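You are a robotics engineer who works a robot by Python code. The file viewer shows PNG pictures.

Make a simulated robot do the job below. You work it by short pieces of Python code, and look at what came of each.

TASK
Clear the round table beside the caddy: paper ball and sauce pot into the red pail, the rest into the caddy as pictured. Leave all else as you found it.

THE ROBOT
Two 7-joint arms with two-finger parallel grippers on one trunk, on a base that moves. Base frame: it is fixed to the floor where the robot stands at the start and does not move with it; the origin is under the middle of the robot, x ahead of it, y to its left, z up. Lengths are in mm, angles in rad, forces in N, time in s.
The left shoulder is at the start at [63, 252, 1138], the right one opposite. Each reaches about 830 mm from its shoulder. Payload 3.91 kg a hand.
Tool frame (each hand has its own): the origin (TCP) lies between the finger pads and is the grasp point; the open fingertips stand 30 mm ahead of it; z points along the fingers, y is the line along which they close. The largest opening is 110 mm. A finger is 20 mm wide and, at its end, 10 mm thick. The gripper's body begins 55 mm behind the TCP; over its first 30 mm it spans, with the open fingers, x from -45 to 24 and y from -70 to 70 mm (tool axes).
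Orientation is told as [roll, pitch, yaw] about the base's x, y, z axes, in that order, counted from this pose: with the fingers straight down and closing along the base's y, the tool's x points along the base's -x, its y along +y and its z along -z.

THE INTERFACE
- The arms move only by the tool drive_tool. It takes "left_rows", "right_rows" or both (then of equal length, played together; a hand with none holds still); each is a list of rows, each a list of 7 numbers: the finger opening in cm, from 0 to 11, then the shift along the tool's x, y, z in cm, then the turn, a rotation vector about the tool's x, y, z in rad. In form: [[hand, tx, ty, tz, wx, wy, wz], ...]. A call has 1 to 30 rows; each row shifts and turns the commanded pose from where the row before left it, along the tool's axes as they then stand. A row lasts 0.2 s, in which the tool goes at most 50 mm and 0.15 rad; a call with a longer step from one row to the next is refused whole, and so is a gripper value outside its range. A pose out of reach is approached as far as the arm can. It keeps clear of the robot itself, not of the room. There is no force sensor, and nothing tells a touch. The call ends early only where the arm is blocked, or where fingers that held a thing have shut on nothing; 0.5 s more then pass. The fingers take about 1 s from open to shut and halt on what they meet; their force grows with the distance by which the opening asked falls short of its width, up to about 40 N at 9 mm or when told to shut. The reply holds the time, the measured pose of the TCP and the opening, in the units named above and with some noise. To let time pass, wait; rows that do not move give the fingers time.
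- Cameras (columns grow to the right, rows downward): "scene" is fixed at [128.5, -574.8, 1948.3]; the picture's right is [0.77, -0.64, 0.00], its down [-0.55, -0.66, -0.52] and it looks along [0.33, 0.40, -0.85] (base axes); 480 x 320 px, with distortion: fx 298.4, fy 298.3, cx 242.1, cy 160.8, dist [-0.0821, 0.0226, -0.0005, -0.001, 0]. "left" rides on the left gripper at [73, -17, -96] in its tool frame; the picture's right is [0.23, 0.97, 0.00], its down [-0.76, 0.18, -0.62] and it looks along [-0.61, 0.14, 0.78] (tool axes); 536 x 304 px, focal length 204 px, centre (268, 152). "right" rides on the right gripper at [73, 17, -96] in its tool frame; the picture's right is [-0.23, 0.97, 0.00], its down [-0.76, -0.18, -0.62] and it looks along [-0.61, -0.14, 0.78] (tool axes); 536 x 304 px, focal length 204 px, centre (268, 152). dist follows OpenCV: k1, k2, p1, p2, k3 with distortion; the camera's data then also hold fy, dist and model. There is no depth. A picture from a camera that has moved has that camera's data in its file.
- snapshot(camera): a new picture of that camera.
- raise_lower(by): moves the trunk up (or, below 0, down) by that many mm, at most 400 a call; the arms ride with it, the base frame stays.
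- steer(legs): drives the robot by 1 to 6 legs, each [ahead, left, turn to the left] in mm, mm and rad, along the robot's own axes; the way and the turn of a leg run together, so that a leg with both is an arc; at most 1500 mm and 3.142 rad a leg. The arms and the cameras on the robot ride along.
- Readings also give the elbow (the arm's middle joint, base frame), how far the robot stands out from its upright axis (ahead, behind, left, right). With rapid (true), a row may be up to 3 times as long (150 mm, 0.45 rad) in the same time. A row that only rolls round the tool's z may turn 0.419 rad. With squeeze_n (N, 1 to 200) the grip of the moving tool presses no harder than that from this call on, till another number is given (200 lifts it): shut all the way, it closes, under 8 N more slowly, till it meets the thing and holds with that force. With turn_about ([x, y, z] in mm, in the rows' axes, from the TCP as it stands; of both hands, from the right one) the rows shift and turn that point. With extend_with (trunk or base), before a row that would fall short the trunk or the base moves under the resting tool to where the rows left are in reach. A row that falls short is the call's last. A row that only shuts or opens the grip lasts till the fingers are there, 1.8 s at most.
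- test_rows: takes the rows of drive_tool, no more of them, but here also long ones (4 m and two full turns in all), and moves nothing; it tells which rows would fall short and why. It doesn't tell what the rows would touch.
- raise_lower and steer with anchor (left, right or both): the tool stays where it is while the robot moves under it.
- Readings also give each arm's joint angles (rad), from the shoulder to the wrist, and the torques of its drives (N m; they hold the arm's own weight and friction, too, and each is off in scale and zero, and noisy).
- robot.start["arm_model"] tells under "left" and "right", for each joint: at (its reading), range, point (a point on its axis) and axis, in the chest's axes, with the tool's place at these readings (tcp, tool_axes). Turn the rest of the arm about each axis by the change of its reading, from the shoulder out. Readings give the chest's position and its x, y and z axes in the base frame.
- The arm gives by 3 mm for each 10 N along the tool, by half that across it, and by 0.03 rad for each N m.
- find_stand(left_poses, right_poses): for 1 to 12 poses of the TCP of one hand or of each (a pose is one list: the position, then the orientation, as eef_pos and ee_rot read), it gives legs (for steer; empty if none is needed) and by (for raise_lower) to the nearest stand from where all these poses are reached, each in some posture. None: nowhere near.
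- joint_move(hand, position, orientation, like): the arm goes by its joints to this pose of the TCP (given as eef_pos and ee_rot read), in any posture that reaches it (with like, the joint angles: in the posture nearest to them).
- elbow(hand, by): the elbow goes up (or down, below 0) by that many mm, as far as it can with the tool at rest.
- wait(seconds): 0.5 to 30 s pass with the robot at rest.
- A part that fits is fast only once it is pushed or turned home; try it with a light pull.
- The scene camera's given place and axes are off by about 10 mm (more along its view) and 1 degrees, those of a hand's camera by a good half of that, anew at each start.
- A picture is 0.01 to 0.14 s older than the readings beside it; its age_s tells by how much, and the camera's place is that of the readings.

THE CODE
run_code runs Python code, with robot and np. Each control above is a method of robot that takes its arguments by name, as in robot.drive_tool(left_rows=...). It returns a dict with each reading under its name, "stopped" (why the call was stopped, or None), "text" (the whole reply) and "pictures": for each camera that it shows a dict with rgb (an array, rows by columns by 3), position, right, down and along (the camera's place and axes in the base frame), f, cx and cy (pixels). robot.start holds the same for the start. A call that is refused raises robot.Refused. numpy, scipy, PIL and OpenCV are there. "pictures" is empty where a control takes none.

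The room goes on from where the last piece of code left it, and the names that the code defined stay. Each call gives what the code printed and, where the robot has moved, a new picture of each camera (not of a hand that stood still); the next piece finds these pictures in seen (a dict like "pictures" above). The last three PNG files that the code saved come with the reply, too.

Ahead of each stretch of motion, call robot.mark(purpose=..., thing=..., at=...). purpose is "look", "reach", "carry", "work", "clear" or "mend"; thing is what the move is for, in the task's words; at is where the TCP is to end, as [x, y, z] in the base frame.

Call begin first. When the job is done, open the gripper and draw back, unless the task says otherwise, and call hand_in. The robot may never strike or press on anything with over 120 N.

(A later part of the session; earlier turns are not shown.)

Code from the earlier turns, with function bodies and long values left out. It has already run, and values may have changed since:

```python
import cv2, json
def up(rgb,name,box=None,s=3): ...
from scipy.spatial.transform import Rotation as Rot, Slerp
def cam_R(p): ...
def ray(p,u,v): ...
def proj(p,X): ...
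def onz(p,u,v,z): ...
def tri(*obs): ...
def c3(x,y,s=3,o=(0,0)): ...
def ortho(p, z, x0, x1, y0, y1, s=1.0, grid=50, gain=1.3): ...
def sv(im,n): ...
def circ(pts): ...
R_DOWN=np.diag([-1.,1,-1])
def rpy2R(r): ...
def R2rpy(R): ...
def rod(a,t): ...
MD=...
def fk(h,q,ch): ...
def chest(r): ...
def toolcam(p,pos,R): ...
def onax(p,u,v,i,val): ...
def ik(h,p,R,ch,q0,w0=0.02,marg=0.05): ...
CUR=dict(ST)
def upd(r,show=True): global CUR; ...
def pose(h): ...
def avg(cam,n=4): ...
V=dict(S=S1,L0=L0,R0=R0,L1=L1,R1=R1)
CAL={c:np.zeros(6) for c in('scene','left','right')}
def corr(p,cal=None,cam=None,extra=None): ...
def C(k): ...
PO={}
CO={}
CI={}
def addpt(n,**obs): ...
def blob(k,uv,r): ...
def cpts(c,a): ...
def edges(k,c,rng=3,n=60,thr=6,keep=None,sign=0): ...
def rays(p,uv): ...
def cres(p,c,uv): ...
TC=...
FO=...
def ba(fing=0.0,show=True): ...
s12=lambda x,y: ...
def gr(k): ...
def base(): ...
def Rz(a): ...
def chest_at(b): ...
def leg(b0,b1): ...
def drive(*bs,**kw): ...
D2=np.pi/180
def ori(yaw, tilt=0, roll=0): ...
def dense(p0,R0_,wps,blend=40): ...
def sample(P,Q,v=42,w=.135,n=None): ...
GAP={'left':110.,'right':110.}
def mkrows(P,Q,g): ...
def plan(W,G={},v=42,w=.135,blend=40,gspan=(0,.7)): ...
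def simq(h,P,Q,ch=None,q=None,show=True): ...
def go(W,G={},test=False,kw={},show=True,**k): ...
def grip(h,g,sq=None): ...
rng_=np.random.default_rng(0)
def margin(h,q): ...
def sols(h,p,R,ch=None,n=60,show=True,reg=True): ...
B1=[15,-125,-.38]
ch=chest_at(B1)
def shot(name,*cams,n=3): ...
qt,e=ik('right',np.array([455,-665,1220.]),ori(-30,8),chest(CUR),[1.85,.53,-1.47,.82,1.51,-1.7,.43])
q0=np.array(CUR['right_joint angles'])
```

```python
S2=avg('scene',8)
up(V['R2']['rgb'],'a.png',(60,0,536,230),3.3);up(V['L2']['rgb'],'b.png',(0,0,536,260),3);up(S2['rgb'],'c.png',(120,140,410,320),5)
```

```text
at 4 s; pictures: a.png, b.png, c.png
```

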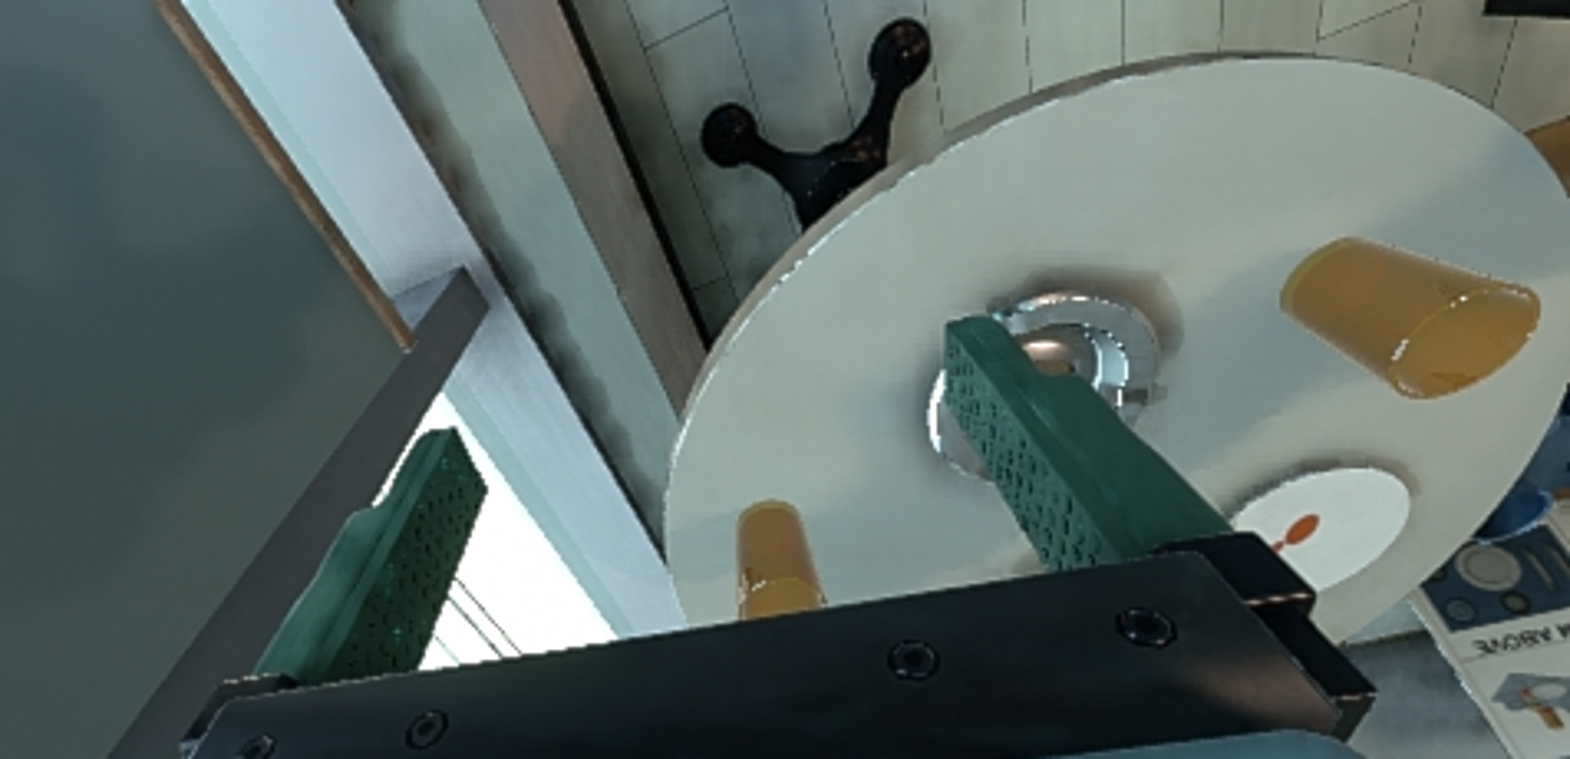

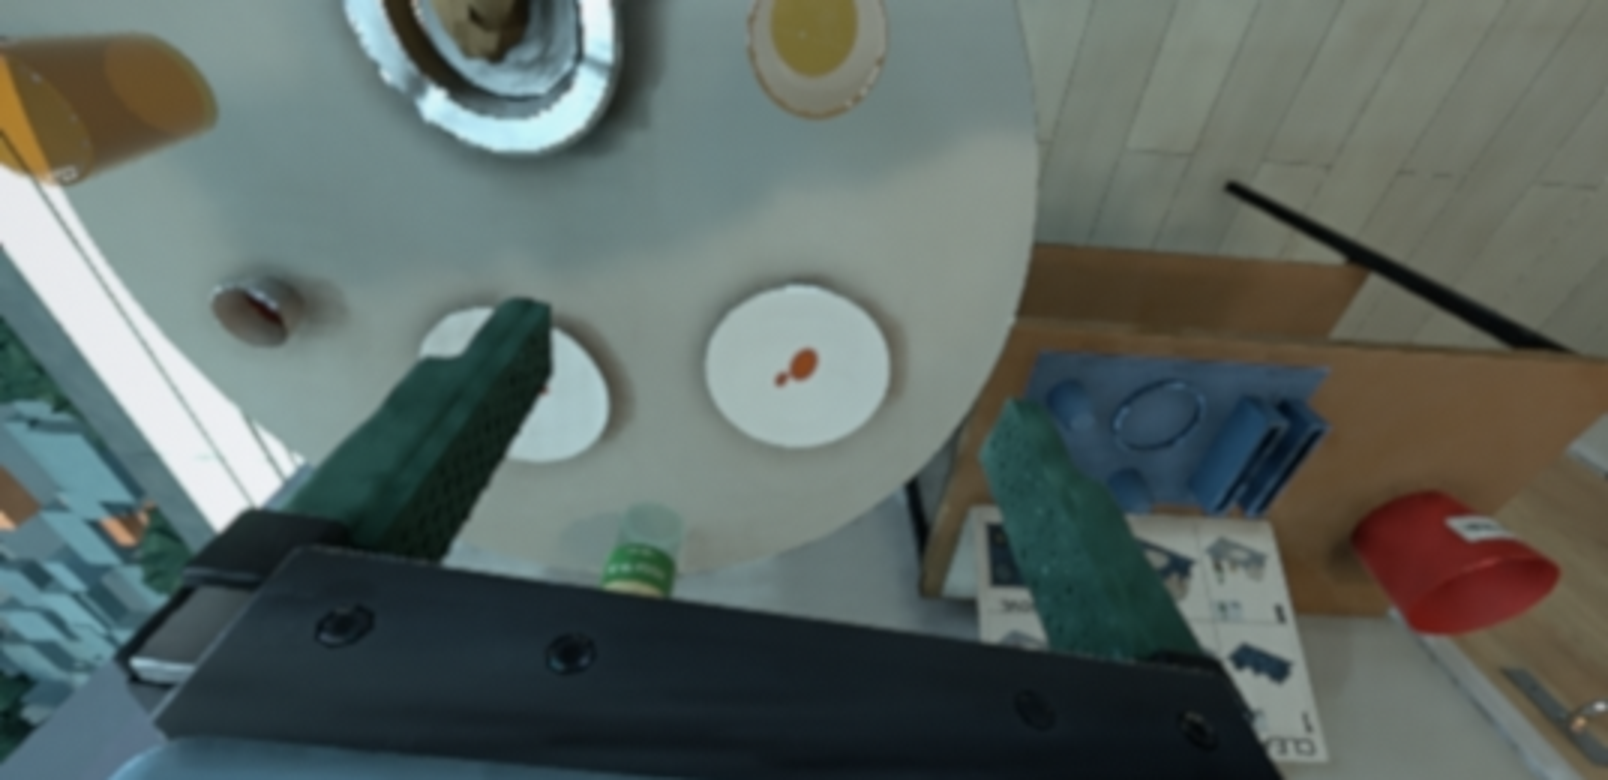

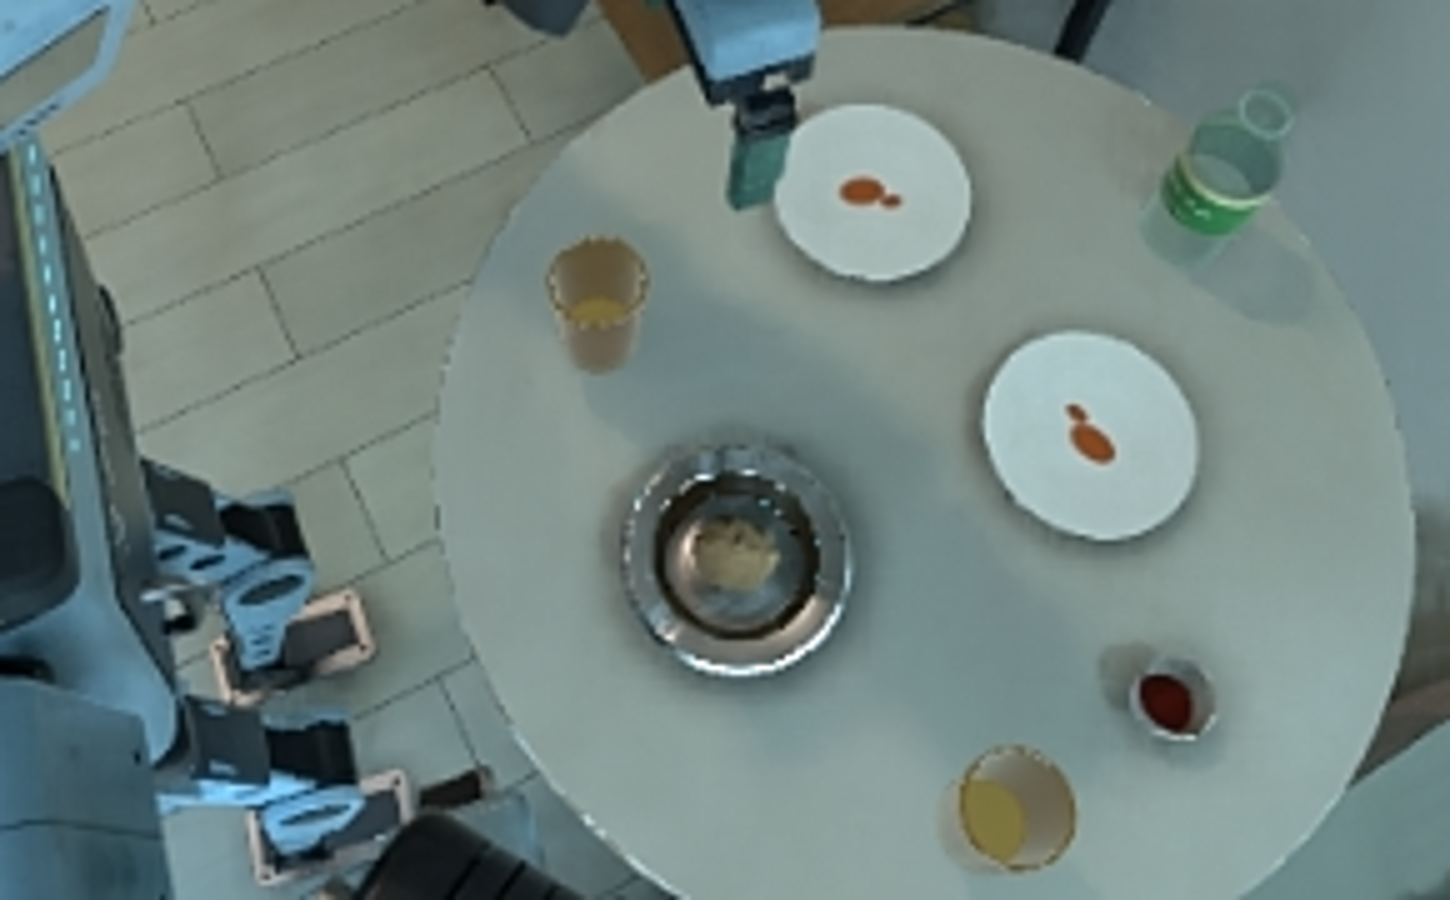

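```python
r2=lambda x,y:c3(x,y,3.3,(60,0)); s5=lambda x,y:c3(x,y,5,(120,140)); r1=lambda x,y:c3(x,y,5,(100,0))
addpt('stA',L2=blob('L2',(266,122),8))
addpt('cNR',L2=c3(1036,351));addpt('cNL',L2=c3(1331,367));addpt('leg',L2=c3(1229,186));addpt('postBR',L2=c3(973,505))
addpt('foot1',R2=r2(900,52),R0=c3(875,75))
addpt('mul',R0=c3(288,132),R1=r1(92,190),R2=r2(490,308));addpt('mul2',R0=c3(260,68),R1=r1(50,98),R2=r2(465,267))
CO['plA']['L2']=edges('L2',CI['plA'],5,sign=-1)
CO['plA']['R2']=edges('R2',CI['plA'],5,sign=-1,keep=lambda u,v:u>462 or v<155)
CO['plB']['L2']=edges('L2',CI['plB'],5,sign=-1,keep=lambda u,v:u>188 or (v<113 and u<158))
CO['tab']['R2']=np.array([r2(*p) for p in[(680,620),(664,520),(706,358),(805,233),(945,140),(1230,57),(1400,67),(1522,132),(1470,540),(1400,610)]])
CO['tab']['L2']=np.array([c3(*p) for p in[(1017,10),(1038,170),(1015,320),(975,405),(903,483),(780,555),(690,574),(500,561),(295,460),(100,235)]])
CO['tab']['S']=np.r_[CO['tab']['S'],[s5(*p) for p in[(645,85),(500,228),(434,470),(490,712)]]]
def addc(n,init,**obs):
    if n not in CI or init is not None:CI[n]=np.array(init,float)
    CO.setdefault(n,{}).update({k:np.array(v) for k,v in obs.items()})
M=lambda f,*ps:[f(*p) for p in ps]
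addc('pot',[455,-665,1090,22],S=M(s5,(1130,697),(1173,657),(1217,700),(1177,742),(1143,730),(1205,728)),L2=M(c3,(212,300),(232,282),(265,290),(293,328),(272,348),(235,337)))
addc('ash',[328,-448,1085,66],S=M(s5,(622,560),(735,445),(853,565),(740,680),(655,642),(820,645),(820,480),(655,478)),R1=M(r1,(518,520),(665,374),(864,545),(715,690),(560,425),(800,430),(580,645),(820,652)),L2=M(c3,(346,5),(380,72),(450,135),(520,155),(590,125),(622,40)),R0=M(c3,(556,390),(590,330),(665,306),(770,340),(820,430),(790,495),(715,524),(640,513)))
addc('tLr',[358,-275,1150,30],S=M(s5,(547,280),(598,238),(648,282),(598,325),(562,312),(635,312),(562,250),(634,250)),R1=M(r1,(1072,640),(1100,578),(1175,551),(1242,635),(1200,685),(1140,699)),L2=M(c3,(749,40),(775,98),(820,119),(865,97),(887,35)),R2=M(r2,(1391,372),(1420,320),(1500,285),(1540,310),(1500,365),(1425,399)))
addc('tRr',[337,-643,1150,30],S=M(s5,(960,805),(1016,746),(1076,810),(1020,870),(976,850),(1060,852),(1058,764),(976,763)),R1=M(r1,(90,735),(140,698),(225,735),(253,785),(200,820),(125,790)),R0=M(c3,(215,585),(245,560),(305,582),(335,620),(305,636),(245,618)))
addc('tLb',[358,-275,1060,23],S=M(s5,(567,352),(598,373),(630,355)),R1=M(r1,(1048,515),(1068,477),(1110,460),(1145,470)),R0=M(c3,(959,400),(975,373),(1010,360),(1035,367)),R2=M(r2,(1284,308),(1282,285),(1310,252),(1350,237)))
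addc('tRb',[337,-643,1060,23],R1=M(r1,(228,598),(260,590),(310,612),(335,655)),R0=M(c3,(345,455),(370,451),(410,468),(427,495)),R2=M(r2,(740,520),(770,500),(800,513)),L2=M(c3,(135,33),(185,55),(216,100),(205,128)))
ba(0)
print('wall base',onz(C('R2'),*r2(572,0),0),onz(C('R2'),*r2(714,340),0),onz(C('R0'),*c3(590,0),0))
print('blind',[ (onax(C('R2'),*r2(412,345),1,y)).round() for y in(-880,-900,-930)])
print('feet',[onz(C('S'),*s5(*p),30).round() for p in[(352,592),(378,648),(400,772),(262,885)]])
ba(1,False);print(CI,CAL)
go({'right':[([330,-620,1270],ori(-30,5)),([455,-665,1190],ori(-30)),([455,-665,1090],None)]},test=True)
go({'left':[([328,-445,1190],ori(-70,10)),([328,-445,1090],None)]},test=True)
```

```text
stA [ 557.2 -321.6 1062. ] {'S': 0.2, 'L0': 0.1, 'L1': 0.2, 'R1': 0.0, 'L2': 0.3}
stB [ 540.3 -533.4 1063.3] {'S': 0.2, 'R1': 0.2}
cNR [713.4 -73.9 827.2] {'S': 0.5, 'L0': 0.7, 'L1': 0.7, 'L2': 0.5}
cNL [783.5 259.  836. ] {'S': 0.3, 'L0': 0.5, 'L1': 0.3, 'R0': 0.4, 'L2': 0.6}
cFR [ 923.3 -121.6  832.3] {'S': 0.1, 'L0': 0.3, 'L1': 0.5}
leg [863.8 612.8 -29.4] {'S': 0.2, 'L0': 0.5, 'L1': 0.4, 'R0': 0.4, 'R1': 0.4, 'L2': 0.7}
postBR [ 943.  -143.9  831.2] {'S': 0.1, 'L1': 0.9, 'L0': 0.8, 'L2': 0.2}
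foot1 [ 319.8 -258.2   36.2] {'R2': 0.8, 'R0': 0.7}
mul [ 157.4 -892.5  628.9] {'R0': 0.2, 'R1': 0.3, 'R2': 0.2}
mul2 [ 103.4 -882.7  625.4] {'R0': 0.3, 'R1': 0.6, 'R2': 0.2}
tab [ 469.  -462.  1056.7  301.5] {'S': (13, 0.35), 'R0': (9, 0.6), 'R1': (10, 0.39), 'L1': (5, 0.21), 'R2': (10, 0.76), 'L2': (10, 0.65)}
plA [ 559.9 -324.7 1068.2   65.8] {'S': (60, 0.21), 'L0': (41, 0.13), 'L1': (60, 0.14), 'R1': (31, 0.19), 'L2': (60, 0.16), 'R2': (34, 0.09)}
plB [ 541.7 -529.8 1070.    65.3] {'S': (60, 0.11), 'R1': (34, 0.09), 'L2': (27, 0.13)}
pot [ 453.5 -661.9 1084.5   23.1] {'S': (6, 0.33), 'L2': (6, 0.31)}
ash [ 326.3 -445.2 1074.8   66.8] {'S': (8, 0.21), 'R1': (8, 0.44), 'L2': (6, 0.34), 'R0': (8, 0.29)}
tLr [ 359.5 -283.5 1141.8   28.8] {'S': (8, 0.13), 'R1': (6, 0.17), 'L2': (5, 0.17), 'R2': (6, 0.34)}
tRr [ 332.1 -637.8 1145.3   28.2] {'S': (8, 0.32), 'R1': (6, 0.2), 'R0': (6, 0.36)}
tLb [ 356.5 -284.7 1056.7   22.5] {'S': (3, 0.07), 'R1': (4, 0.11), 'R0': (4, 0.07), 'R2': (4, 0.11)}
tRb [ 330.9 -637.9 1059.5   23.5] {'R1': (4, 0.22), 'R0': (4, 0.18), 'R2': (3, 0.07), 'L2': (4, 0.36)}
right finger res [-4.9  0.3  3.8 -2.4]
left finger res [-6.4 -2.6  5.2 -2.4]
{'scene': array([ 1.089, -8.814, 13.476,  0.012,  0.001, -0.01 ]), 'left': array([ 4.164, -1.483,  4.421, -0.002, -0.002, -0.007]), 'right': array([-0.715,  2.695, -1.061, -0.017,  0.004, -0.001])} 133.63952047860312
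wall base [ -61.336 -682.773    0.   ] [ 594.18  -827.575    0.   ] [  96.395 -718.917    0.   ]
blind [array([ 109., -880.,  839.]), array([ 113., -900.,  807.]), array([ 119., -930.,  758.])]
feet [array([153., -21.,  30.]), array([138., -98.,  30.]), array([  72., -232.,   30.]), array([-126., -229.,   30.])]
{'tab': array([ 462.532, -460.642, 1066.109,  299.872]), 'plA': array([ 552.788, -323.944, 1077.496,   65.445]), 'plB': array([ 534.823, -527.976, 1079.472,   64.999]), 'ash': array([ 320.58 , -443.975, 1084.082,   66.476]), 'pot': array([ 447.174, -659.398, 1094.081,   23.021]), 'tLr': array([ 353.426, -283.006, 1150.69 ,   28.604]), 'tRr': array([ 326.461, -635.498, 1154.223,   28.009]), 'tLb': array([ 350.318, -284.417, 1066.214,   22.342]), 'tRb': array([ 325.238, -635.494, 1069.072,   23.381])} {'scene': array([ -3.961, -10.032,   8.795,   0.012,   0.001,  -0.009]), 'left': array([ 4.314, -1.951, -5.093, -0.002, -0.002, -0.006]), 'right': array([-1.283,  3.307, -9.92 , -0.016,  0.004, -0.001])}
right sim err 0.069 q [-1.15  2.57  1.02  1.   -1.15  1.35 -2.68] elbow [ 129. -614. 1327.]
14 rows: right hand would fall short: row 11 (row 11: joint 1, 2 at its end (1 is at the shoulder); short by 35.0 mm and 0.017 rad; another posture of the arm reaches the last pose; with extend_with the robot looks for a place from which the rows are in reach)
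left sim err 0.0008 q [ 1.73 -0.24 -1.54  1.2   1.49 -1.46  0.6 ] elbow [ 363. -109. 1268.]
11 rows: every row is in reach
at 4 s; pictures: scene
```

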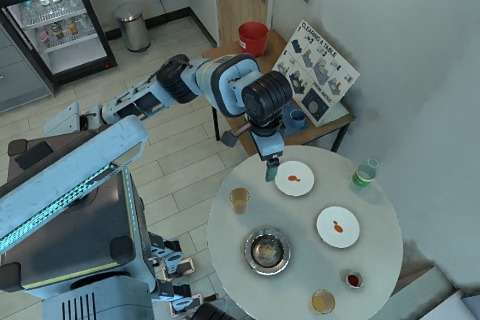

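```python
def jpath(h,p,R,like,ch=None,q0=None,n=9):
    ch=ch or chest(CUR);qt,e=ik(h,np.array(p,float),R,ch,like);print('target q',qt.round(2),round(e,4))
    q0=np.array(CUR[h+'_joint angles']) if q0 is None else np.array(q0)
    for t in np.linspace(0,1,n):
        pp,RR,pts,_=fk(h,q0+(qt-q0)*t,ch);print(' tcp',pp.round(),'wr',pts[5].round(),'elb',pts[3].round())
    return qt
def jmove(h,p,R,like): return upd(robot.joint_move(hand=h,position=[float(x) for x in p],orientation=[float(x) for x in R2rpy(R)],like=[float(x) for x in like]))
qt=jpath('right',[450,-661,1215],ori(-30,5),[1.85,.53,-1.6,.82,-1.55,1.7,-2.7])
```

```text
target q [ 1.94  0.54 -1.57  0.85 -1.54  1.73 -2.69] 0.0003
 tcp [  99. -548. 1344.] wr [  99. -548. 1534.] elb [-178. -632. 1426.]
 tcp [ 102. -619. 1333.] wr [  69. -651. 1517.] elb [-199. -653. 1364.]
 tcp [ 118. -677. 1297.] wr [  61. -736. 1468.] elb [-191. -671. 1303.]
 tcp [ 156. -712. 1247.] wr [  89. -792. 1405.] elb [-156. -685. 1252.]
 tcp [ 216. -720. 1198.] wr [ 152. -814. 1350.] elb [-100. -692. 1220.]
 tcp [ 286. -705. 1164.] wr [ 235. -802. 1320.] elb [ -32. -689. 1214.]
 tcp [ 354. -681. 1152.] wr [ 319. -764. 1320.] elb [  37. -674. 1233.]
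 tcp [ 409. -663. 1166.] wr [ 389. -711. 1349.] elb [  97. -645. 1275.]
 tcp [ 450. -661. 1215.] wr [ 436. -653. 1404.] elb [ 140. -604. 1331.]
at 4 s; pictures: none, as the robot has not moved
```

```python
wall=lambda p:(p[1]+882+0.22*(p[0]-103))*.976
ch=chest(CUR);q0=np.array(CUR['right_joint angles']);res=[]
for i in range(1500):
    p=np.array([rng_.uniform(280,450),rng_.uniform(-660,-540),rng_.uniform(1260,1340)]);yw=rng_.uniform(-35,15);tl=rng_.uniform(0,40);fl=i%2
    sw=rng_.uniform(-2.3,-.8)
    qt,e=ik('right',p,ori(yw,tl),ch,[.5-sw*.8,.9,sw,1.5]+([1.5,-1.6,.4] if fl else [-1.5,1.6,-2.6]))
    if e>2e-3 or qt[1]>1.3:continue
    F=[fk('right',q0+(qt-q0)*t,ch) for t in np.linspace(0,1,9)]
    cw=min(min(wall(f[0]),wall(f[2][5])) for f in F);zm=min(f[0][2] for f in F)
    if zm>1235:res.append((fl,cw,zm,p.round(),round(yw),round(tl),qt.round(2)))
for fl in(0,1):
    for x in sorted([x for x in res if x[0]==fl],key=lambda x:-x[1])[:6]:print(x)
```

```text
(0, np.float64(236.93637539541564), np.float64(1250.4933432291255), array([ 288., -556., 1290.]), -34, 38, array([ 1.81,  1.03, -1.05,  2.18, -1.83,  1.87, -1.93]))
(0, np.float64(231.68102135250615), np.float64(1254.9009485120132), array([ 304., -558., 1292.]), -25, 39, array([ 1.96,  1.09, -1.24,  2.15, -1.79,  1.66, -2.07]))
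(0, np.float64(226.41693937875405), np.float64(1251.555224136789), array([ 299., -557., 1264.]), -1, 37, array([ 1.84,  1.21, -1.19,  2.13, -1.6 ,  1.44, -2.56]))
(0, np.float64(221.95744104899063), np.float64(1271.1767850185427), array([ 286., -607., 1299.]), -19, 39, array([ 1.86,  1.23, -1.12,  2.09, -1.73,  1.59, -2.36]))
(0, np.float64(220.37268495572226), np.float64(1250.4021328416145), array([ 303., -583., 1283.]), -31, 33, array([ 1.91,  1.08, -1.22,  2.06, -1.76,  1.74, -2.08]))
(0, np.float64(219.83990451873626), np.float64(1253.8890960958784), array([ 287., -565., 1296.]), -31, 35, array([ 2.67,  1.06, -2.05,  2.13, -1.56,  1.42, -1.97]))
(1, np.float64(233.61023067025337), np.float64(1275.9028962041339), array([ 292., -557., 1276.]), -18, 39, array([ 2.11,  1.19, -1.46,  2.2 ,  1.44, -1.48,  0.95]))
(1, np.float64(230.8337007915697), np.float64(1269.7881700134126), array([ 304., -572., 1270.]), -5, 40, array([ 1.44,  1.12, -0.71,  2.13,  1.38, -1.61,  0.6 ]))
(1, np.float64(230.3367762832064), np.float64(1319.4103779154789), array([ 295., -569., 1319.]), -26, 39, array([ 1.77,  1.03, -0.92,  2.11,  1.33, -1.85,  1.  ]))
(1, np.float64(226.72743283717048), np.float64(1265.5534075841522), array([ 313., -544., 1266.]), -14, 32, array([ 1.64,  1.  , -0.92,  2.09,  1.39, -1.76,  0.85]))
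(1, np.float64(224.49392893919574), np.float64(1267.0427753166052), array([ 344., -551., 1267.]), -21, 39, array([ 1.55,  0.91, -0.85,  2.07,  1.17, -1.79,  0.93]))
(1, np.float64(223.61075072491005), np.float64(1339.345098539256), array([ 309., -553., 1339.]), -25, 39, array([ 1.74,  0.9 , -0.82,  2.04,  1.29, -1.96,  0.99]))
at 4 s; pictures: none, as the robot has not moved
```

```python
qt=jpath('right',[312,-560,1305],ori(-20,39),[1.9,1.0,-1.15,2.08,1.35,-1.7,.95])
robot.mark(purpose='reach',thing='sauce pot',at=[312,-560,1305])
try:
    r=jmove('right',[312,-560,1305],ori(-20,39),qt);shot('3','right');up(V['R3']['rgb'],'a.png',(0,0,536,240),3)
except robot.Refused as e:print('refused',e)
```

```text
target q [ 1.88  1.07 -1.13  2.09  1.38 -1.67  0.94] 0.0
 tcp [  99. -548. 1344.] wr [  99. -548. 1534.] elb [-178. -632. 1426.]
 tcp [ 141. -498. 1366.] wr [  71. -589. 1518.] elb [-203. -643. 1385.]
 tcp [ 175. -482. 1439.] wr [  57. -621. 1494.] elb [-210. -656. 1342.]
 tcp [ 199. -519. 1516.] wr [  60. -640. 1468.] elb [-199. -668. 1303.]
 tcp [ 229. -587. 1548.] wr [  78. -644. 1448.] elb [-174. -680. 1274.]
 tcp [ 277. -640. 1522.] wr [ 108. -634. 1436.] elb [-138. -689. 1258.]
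 tcp [ 328. -644. 1452.] wr [ 142. -607. 1435.] elb [ -95. -694. 1257.]
 tcp [ 346. -605. 1369.] wr [ 174. -568. 1442.] elb [ -52. -693. 1274.]
 tcp [ 312. -560. 1305.] wr [ 200. -519. 1453.] elb [ -14. -685. 1305.]
t 10.0 stopped None base [12.3, -122.4, -0.381] chest [-1.2, -119.4, 1259.5]
  left [407.3, -302.4, 1359.1] [0.0, -0.003, -0.377] gap 110.0 elb [373.9, -26.8, 1410.9] q [2.155, 0.0, -1.299, 1.052, 1.859, -2.009, 1.18]
  right [313.4, -559.3, 1304.6] [0.004, -0.682, -0.351] gap 110.0 elb [-7.9, -686.3, 1297.7] q [1.845, 1.059, -1.075, 2.091, 1.37, -1.691, 0.932]
at 10 s; pictures: scene, right, a.png
```

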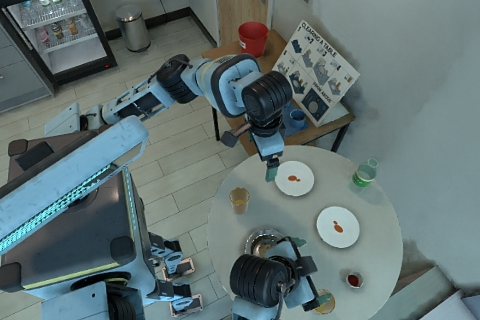

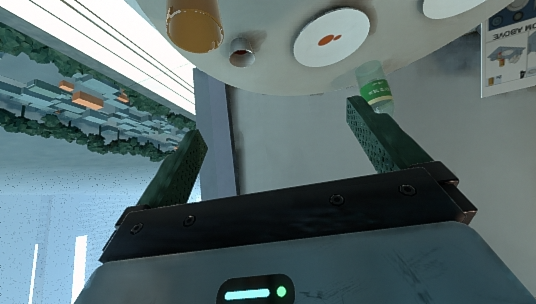

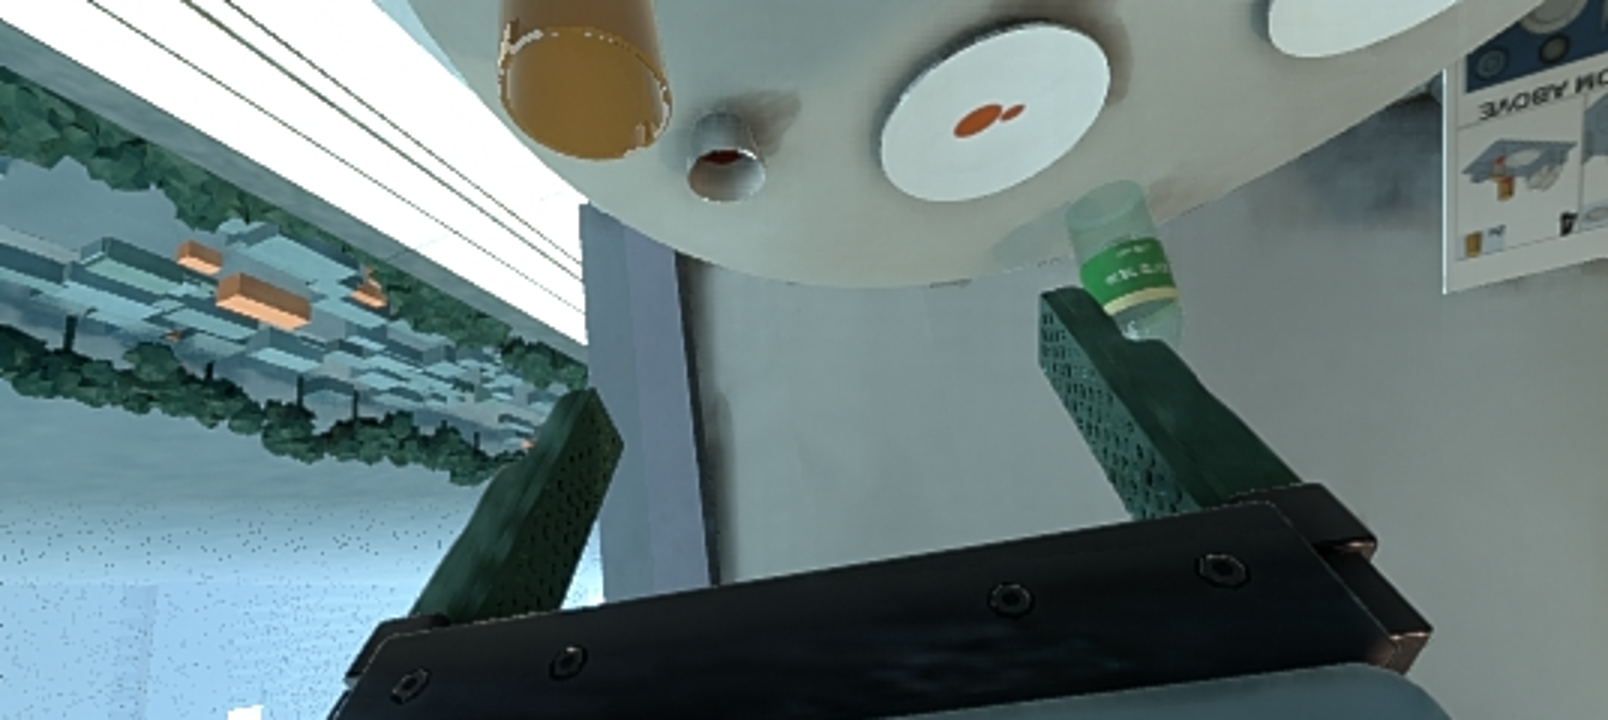

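```python
robot.mark(purpose='reach',thing='sauce pot and paper ball',at=[450,-661,1165])
r=go({'right':[([430,-650,1215],ori(-30,5)),([450,-661,1165],ori(-30))],'left':[([330,-435,1210],ori(-65,5)),([325,-443,1160],ori(-70,5))]},{'right':75,'left':70})
shot('4','left','right');up(V['R4']['rgb'],'a.png',(0,0,536,240),3);up(V['L4']['rgb'],'b.png',(0,0,536,240),3)
```

```text
t 12.2 stopped None base [12.3, -122.3, -0.381] chest [-0.9, -119.4, 1259.3]
  left [324.1, -444.4, 1159.4] [0.002, -0.089, -1.223] gap 70.1 elb [347.0, -123.0, 1315.9] q [1.874, -0.3, -1.487, 1.068, 1.651, -1.602, 0.534]
  right [447.9, -661.9, 1164.7] [-0.004, 0.004, -0.52] gap 75.0 elb [154.1, -602.1, 1283.2] q [1.761, 0.511, -1.29, 0.801, 1.384, -1.831, 0.415]
 miss right [-2.1 -0.9 -0.3] 0.007
 miss left [-0.9 -1.4 -0.6] 0.003
at 12 s; pictures: scene, right, left, a.png, b.png
```

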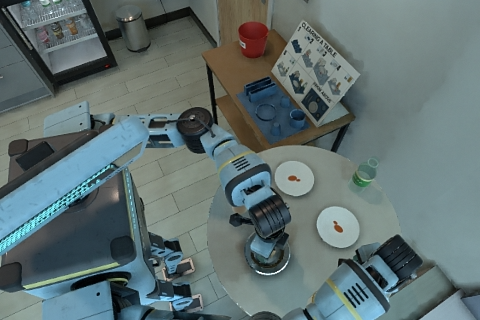

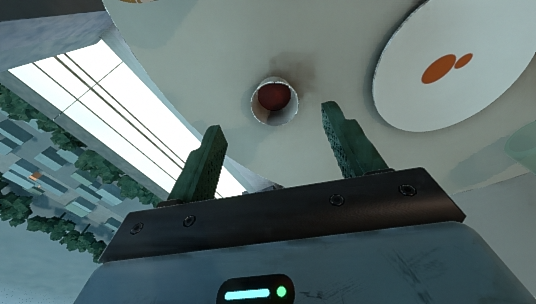

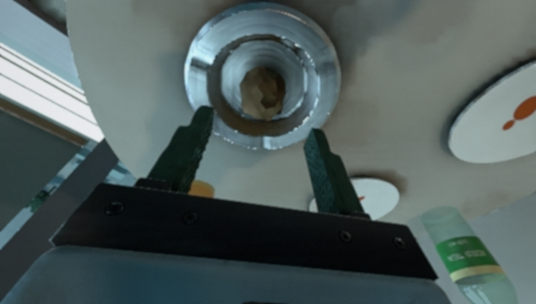

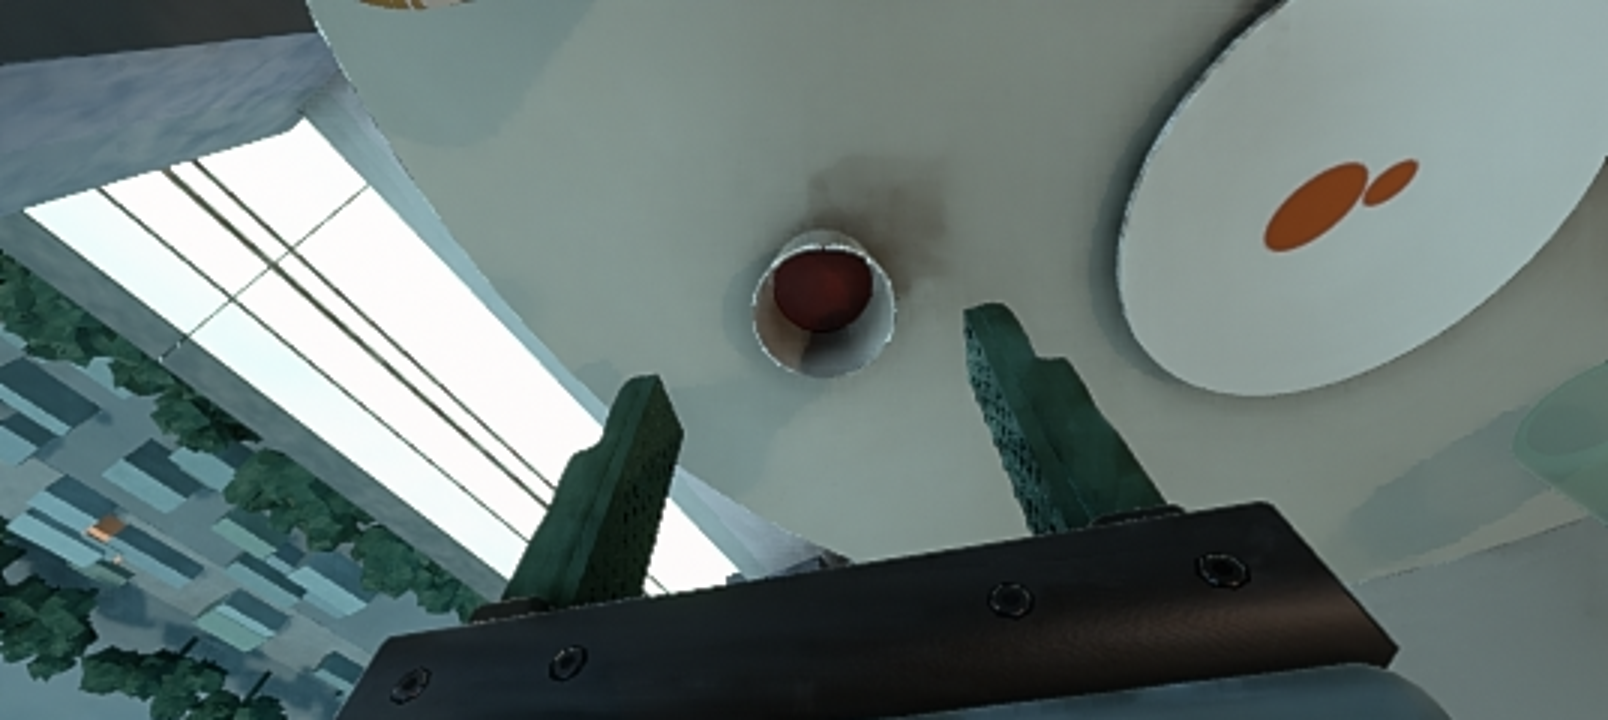

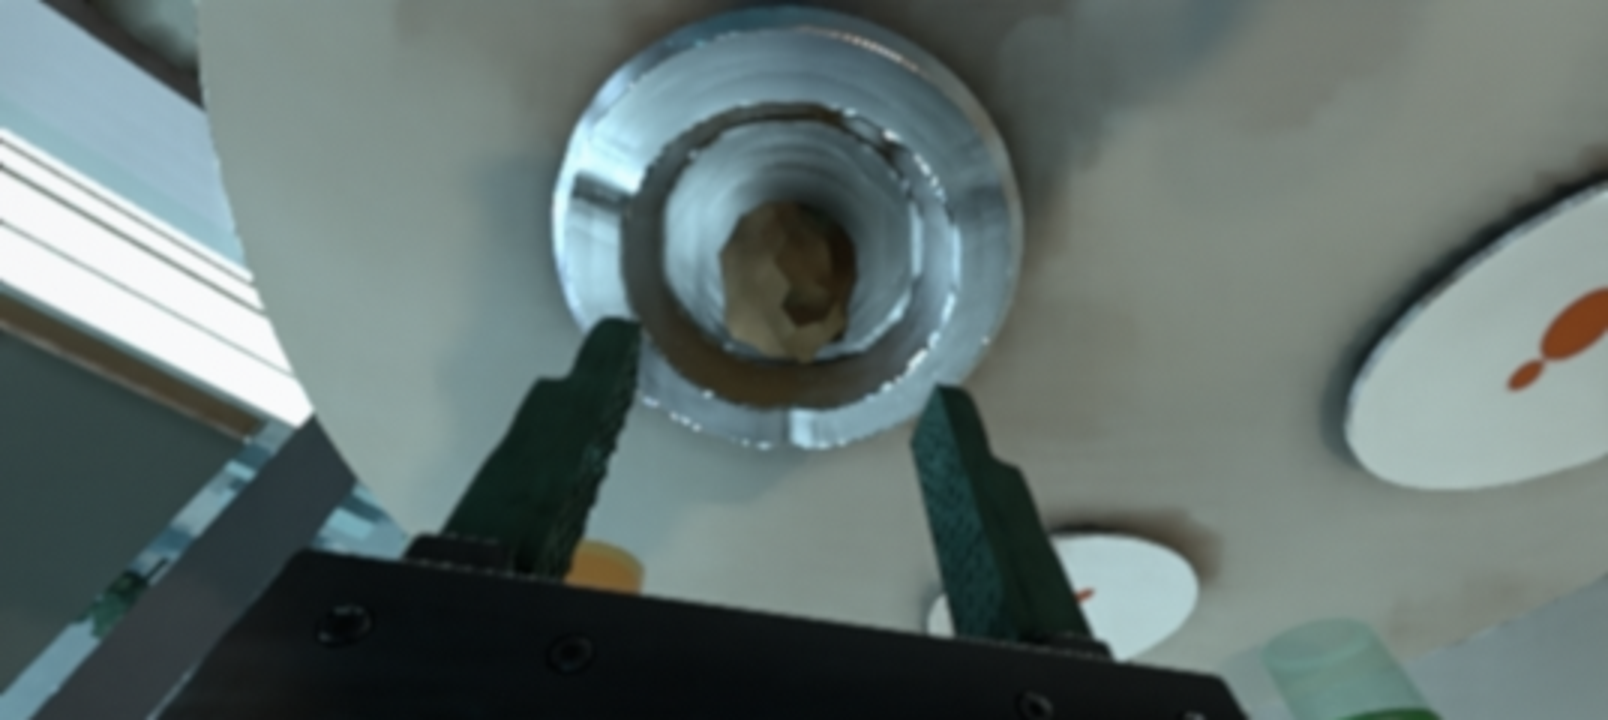

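```python
def stains(k,uv,r):
    im=V[k]['rgb'].astype(float);w=np.clip(im[...,0]-im[...,2],0,None);w=cv2.resize(w,None,fx=6,fy=6,interpolation=cv2.INTER_CUBIC)
    Y,X=np.mgrid[:w.shape[0],:w.shape[1]];w*=((X/6-uv[0])**2+(Y/6-uv[1])**2<r*r)
    for th in(.5,.6,.7,.8):
        n,lab,st,ce=cv2.connectedComponentsWithStats((w>th*np.percentile(w[w>15],85)).astype(np.uint8))
        if n>2:break
    o=np.argsort(-st[1:,4])+1;return [tuple((ce[i]+.5)/6-.5) for i in o[:2]]
for n,lst in dict(stA=dict(S=((293,178),9),L0=((40,102),20),L1=((89,76),16),R1=((312,178),10),L2=((266,122),12),R2=((454,160),12)),stB=dict(S=((337,227),9),R1=((233,186),10),R3=((329,39),16),R4=((447,68),35))).items():
    PO[n]={};PO[n+'s']={}
    for k,a in lst.items():
        s=stains(k,*a);addpt(n,**{k:s[0]})
        if len(s)>1 and k!='R2':addpt(n+'s',**{k:s[1]})
addpt('stAs',L4=c3(1526,374))
addpt('postTR',S=c3(985,450,7,(220,10)),R3=c3(1444,294))
CO['plB']['R3']=edges('R3',CI['plB'],6,sign=-1)
addc('plB',None,R4=M(c3,(1285,3),(1190,92),(1135,190),(1119,270),(1140,345),(1190,385),(1255,396),(1400,360),(1520,270),(1600,168)))
addc('plA',None,L4=M(c3,(1600,188),(1500,248),(1400,335),(1347,425),(1375,475),(1450,490),(1530,482),(1600,461)))
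addc('pot',None,R4=M(c3,(752,310),(775,262),(823,243),(875,263),(897,310),(875,360),(825,378),(773,360)),R3=M(c3,(687,176),(722,148),(765,172),(728,202)))
addc('tRr',None,R3=M(c3,(502,80),(520,43),(570,30),(640,55),(672,110),(650,148),(600,160),(530,135)))
addc('tab',None,R3=M(c3,(410,5),(582,205),(700,260),(850,288),(1000,276),(1200,210),(1445,72),(1535,10)),R4=M(c3,(308,5),(342,72),(400,160),(680,463),(790,532),(1360,583),(1600,520)),L4=M(c3,(198,20),(205,110),(252,280),(315,415),(405,535)))
addc('ashI',[326,-445,1075,48],L4=M(c3,(620,250),(660,155),(785,102),(900,140),(960,250),(920,365),(790,410),(680,375)),R1=M(r1,(567,530),(600,460),(680,432),(790,480),(822,560),(790,635),(715,660),(610,625)),S=M(s5,(656,560),(735,477),(820,560),(740,640)))
addc('ashB',[326,-445,1060,40],L4=M(c3,(662,240),(695,155),(785,120),(880,160),(915,240),(880,330),(700,325)),R1=M(r1,(603,520),(690,440),(802,530),(710,622)))
addc('ash',None,L4=M(c3,(552,220),(620,70),(790,5),(950,70),(1024,230)))
ba(0)
FO2={'right':(75,[c3(656,375),c3(684,432),c3(965,309),c3(966,372)]),'left':(70.1,[c3(641,322),c3(637,380),c3(936,385),c3(910,440)])}
for h in FO:
    for (X,uv),uv2 in zip(FO[h],FO2[h][1]):
        p1=corr(TC[h],cam=h);p2=dict(p1);p2['position']=p1['position']+[0,np.sign(X[1])*(110-FO2[h][0])/2,0]
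        print(h,X,tri((p1,*uv),(p2,*uv2)))
print('ball',tri((C('S'),*s5(736,555)),(C('L4'),*c3(789,279)),(C('R0'),*c3(690,430)),(C('R1'),*r1(693,552))))
```

```text
stA [ 552.5 -320.  1070. ] {'S': 0.1, 'L0': 0.0, 'L1': 0.1, 'R1': 0.0, 'L2': 0.1, 'R2': 0.3}
stB [ 536.5 -534.4 1071.2] {'S': 0.2, 'R1': 0.2, 'R3': 0.2, 'R4': 0.1}
cNR [708.2 -75.1 835.9] {'S': 0.5, 'L0': 0.8, 'L1': 0.7, 'L2': 0.5}
cNL [776.8 256.7 843.8] {'S': 0.4, 'L0': 0.5, 'L1': 0.3, 'R0': 0.3, 'L2': 0.7}
cFR [ 918.  -122.   840.8] {'S': 0.1, 'L0': 0.3, 'L1': 0.5}
leg [856.2 606.  -18.9] {'S': 0.2, 'L0': 0.5, 'L1': 0.4, 'R0': 0.6, 'R1': 0.3, 'L2': 0.5}
postBR [ 937.4 -144.1  840. ] {'S': 0.1, 'L1': 0.9, 'L0': 0.9, 'L2': 0.3}
foot1 [ 318.5 -262.9   47.2] {'R2': 0.8, 'R0': 0.7}
mul [ 157.2 -893.7  639.6] {'R0': 0.3, 'R1': 0.3, 'R2': 0.2}
mul2 [ 103.3 -884.2  636. ] {'R0': 0.3, 'R1': 0.6, 'R2': 0.2}
stAs [ 562.3 -337.9 1069.1] {'L0': 0.4, 'L1': 0.2, 'R1': 0.3, 'L2': 0.2, 'L4': 0.5}
stBs [ 544.  -516.2 1070.9] {'R3': 0.2, 'R4': 0.1}
postTR [1083.3 -177.  1106.9] {'S': 0.2, 'R3': 0.1}
tab [ 465.9 -462.  1065.5  300.6] {'S': (13, 0.28), 'R0': (9, 0.5), 'R1': (10, 0.35), 'L1': (5, 0.19), 'R2': (10, 0.78), 'L2': (10, 0.63), 'R3': (8, 0.25), 'R4': (7, 0.42), 'L4': (5, 0.41)}
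plA [ 555.9 -324.7 1076.8   65.8] {'S': (60, 0.23), 'L0': (41, 0.23), 'L1': (60, 0.16), 'R1': (31, 0.2), 'L2': (60, 0.13), 'R2': (34, 0.07), 'L4': (8, 0.5)}
plB [ 539.2 -529.8 1077.6   65.4] {'S': (60, 0.13), 'R1': (34, 0.16), 'L2': (27, 0.09), 'R3': (60, 0.14), 'R4': (10, 0.13)}
pot [ 452.7 -662.9 1093.6   22.2] {'S': (6, 0.5), 'L2': (6, 0.53), 'R4': (8, 0.12), 'R3': (4, 0.11)}
ash [ 323.2 -445.2 1084.2   66.8] {'S': (8, 0.29), 'R1': (8, 0.41), 'L2': (6, 0.32), 'R0': (8, 0.25), 'L4': (5, 0.27)}
tLr [ 355.9 -283.9 1149.8   28.7] {'S': (8, 0.15), 'R1': (6, 0.29), 'L2': (5, 0.18), 'R2': (6, 0.33)}
tRr [ 329.8 -637.4 1154.2   28.1] {'S': (8, 0.31), 'R1': (6, 0.21), 'R0': (6, 0.32), 'R3': (8, 0.25)}
tLb [ 352.8 -285.6 1065.2   22.4] {'S': (3, 0.16), 'R1': (4, 0.16), 'R0': (4, 0.07), 'R2': (4, 0.1)}
tRb [ 328.9 -637.7 1068.6   23.5] {'R1': (4, 0.25), 'R0': (4, 0.17), 'R2': (3, 0.14), 'L2': (4, 0.44)}
ashI [ 323.6 -444.4 1086.9   48.4] {'L4': (8, 0.21), 'R1': (8, 0.21), 'S': (4, 0.48)}
ashB [ 321.1 -442.3 1074.6   38. ] {'L4': (7, 0.26), 'R1': (4, 0.33)}
right finger res [-0.3 -2.2  1.5 -3. ]
left finger res [-1.5 -1.6  1.6 -2.4]
{'scene': array([ -2.124, -13.163,   7.359,   0.015,   0.   ,  -0.007]), 'left': array([ 4.485, -0.814, -3.228, -0.002, -0.001, -0.002]), 'right': array([-1.629,  4.641, -8.255, -0.014,  0.005,  0.003])} 203.91782933591904
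right (10, -55, 30) (array([  1.684, -61.34 ,  41.032]), [0.1, 0.1])
right (-10, -55, 30) (array([-12.076, -56.81 ,  31.931]), [0.1, 0.1])
right (10, 55, 30) (array([ 5.014, 55.47 , 35.146]), [0.1, 0.1])
right (-10, 55, 30) (array([-8.845, 53.239, 27.52 ]), [1.0, 1.0])
left (10, -55, 30) (array([  6.137, -55.102,  33.083]), [0.2, 0.2])
left (-10, -55, 30) (array([-11.682, -55.313,  34.264]), [0.9, 0.9])
left (10, 55, 30) (array([ 3.268, 57.958, 36.166]), [0.2, 0.2])
left (-10, 55, 30) (array([-11.496,  55.443,  31.339]), [0.2, 0.2])
ball (array([ 323.244, -444.496, 1084.174]), [0.7, 1.3, 0.4, 0.6])
at 12 s; pictures: none, as the robot has not moved
```

```python
robot.mark(purpose='reach',thing='paper ball and sauce pot',at=[323,-444,1107])
r=go({'right':[([453.5,-663.5,1104],ori(-30))],'left':[([323,-444.5,1107],ori(-70,5))]},{'right':64,'left':53},v=25)
grip('left',0,12);grip('right',0,12)
shot('5','left','right');up(V['R5']['rgb'],'a.png',(0,0,536,240),3);up(V['L5']['rgb'],'b.png',(0,0,536,240),3)
```

```text
t 13.7 stopped None base [12.3, -122.3, -0.381] chest [-1.5, -119.3, 1259.9]
  left [323.7, -443.2, 1108.1] [-0.002, -0.083, -1.222] gap 53.0 elb [351.9, -121.2, 1280.5] q [1.777, -0.291, -1.543, 1.103, 1.592, -1.539, 0.552]
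  right [454.1, -664.4, 1104.2] [-0.001, -0.005, -0.529] gap 64.3 elb [153.0, -604.3, 1254.2] q [1.667, 0.52, -1.325, 0.813, 1.388, -1.71, 0.426]
 miss right [ 0.6 -0.9  0.2] 0.007
 miss left [0.7 1.3 1.1] 0.005
grip left 34.1 [323.6, -443.2, 1108.5] None
grip right 42.4 [453.7, -664.4, 1104.6] None
at 18 s; pictures: scene, right, left, a.png, b.png
```

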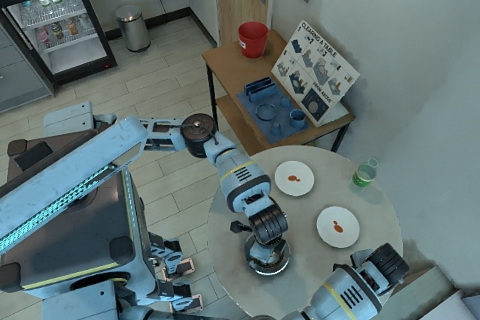

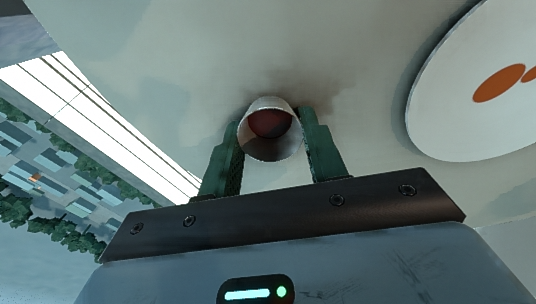

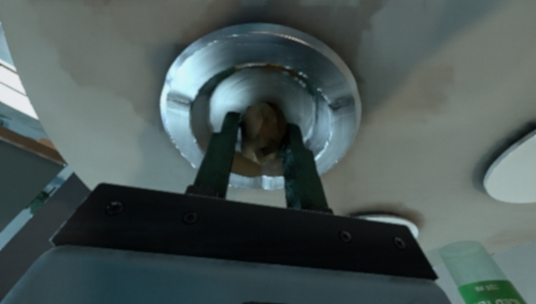

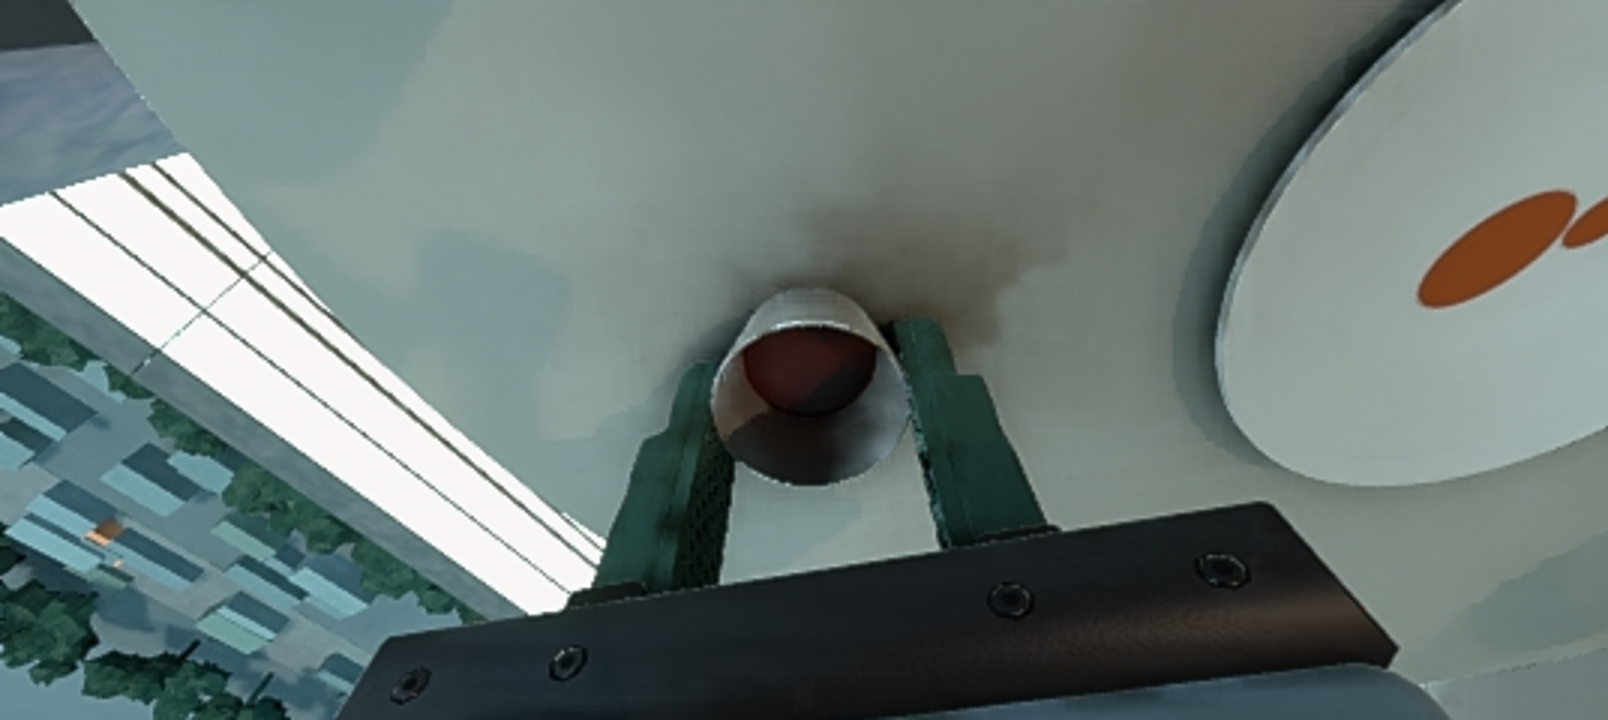

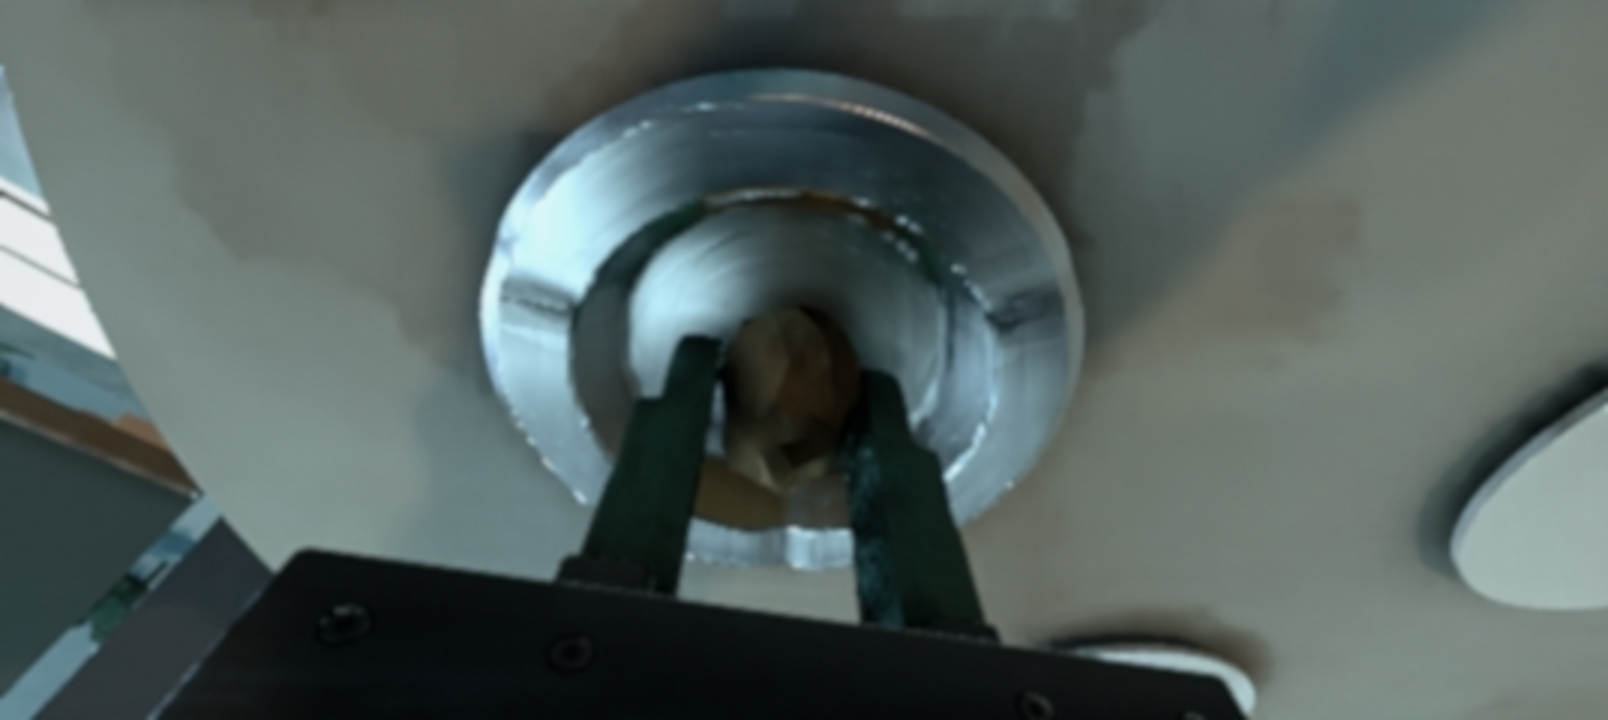

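```python
def rb(x,y,z,b=None):
    b=base() if b is None else b;return Rz(b[2])@[x,y,z]+[b[0],b[1],0]
hd=lambda:base()[2]/D2
robot.mark(purpose='carry',thing='paper ball and sauce pot',at=[1060,465,1050])
r=go({'right':[([453,-663,1205],None),(rb(460,-230,1222),ori(hd()))],'left':[([324,-443,1215],None),(rb(475,90,1222),ori(hd()-25,5))]},v=38)
shot('6','left','right')
up(S2['rgb'],'a.png',(225,10,285,70),15);up(V['L2']['rgb'],'b.png',(440,150,536,220),10);up(V['R1']['rgb'],'c.png',(440,170,536,250),10)
```

```text
t 19.5 stopped None base [12.3, -122.3, -0.381] chest [-2.3, -119.6, 1260.7]
  left [322.7, -442.1, 1169.1] [-0.002, -0.083, -1.224] gap 32.1 elb [345.6, -121.9, 1314.9] q [1.866, -0.304, -1.452, 1.058, 1.635, -1.635, 0.529]
  right [454.0, -662.4, 1167.4] [-0.001, -0.005, -0.529] gap 42.4 elb [161.3, -596.0, 1286.6] q [1.765, 0.487, -1.295, 0.752, 1.382, -1.815, 0.4]
 miss right [ 100.2 -155.5  -54.6] 0.148
 miss left [-164.  -226.7  -52.9] 0.407
at 20 s; pictures: scene, right, left, a.png, b.png, c.png
```

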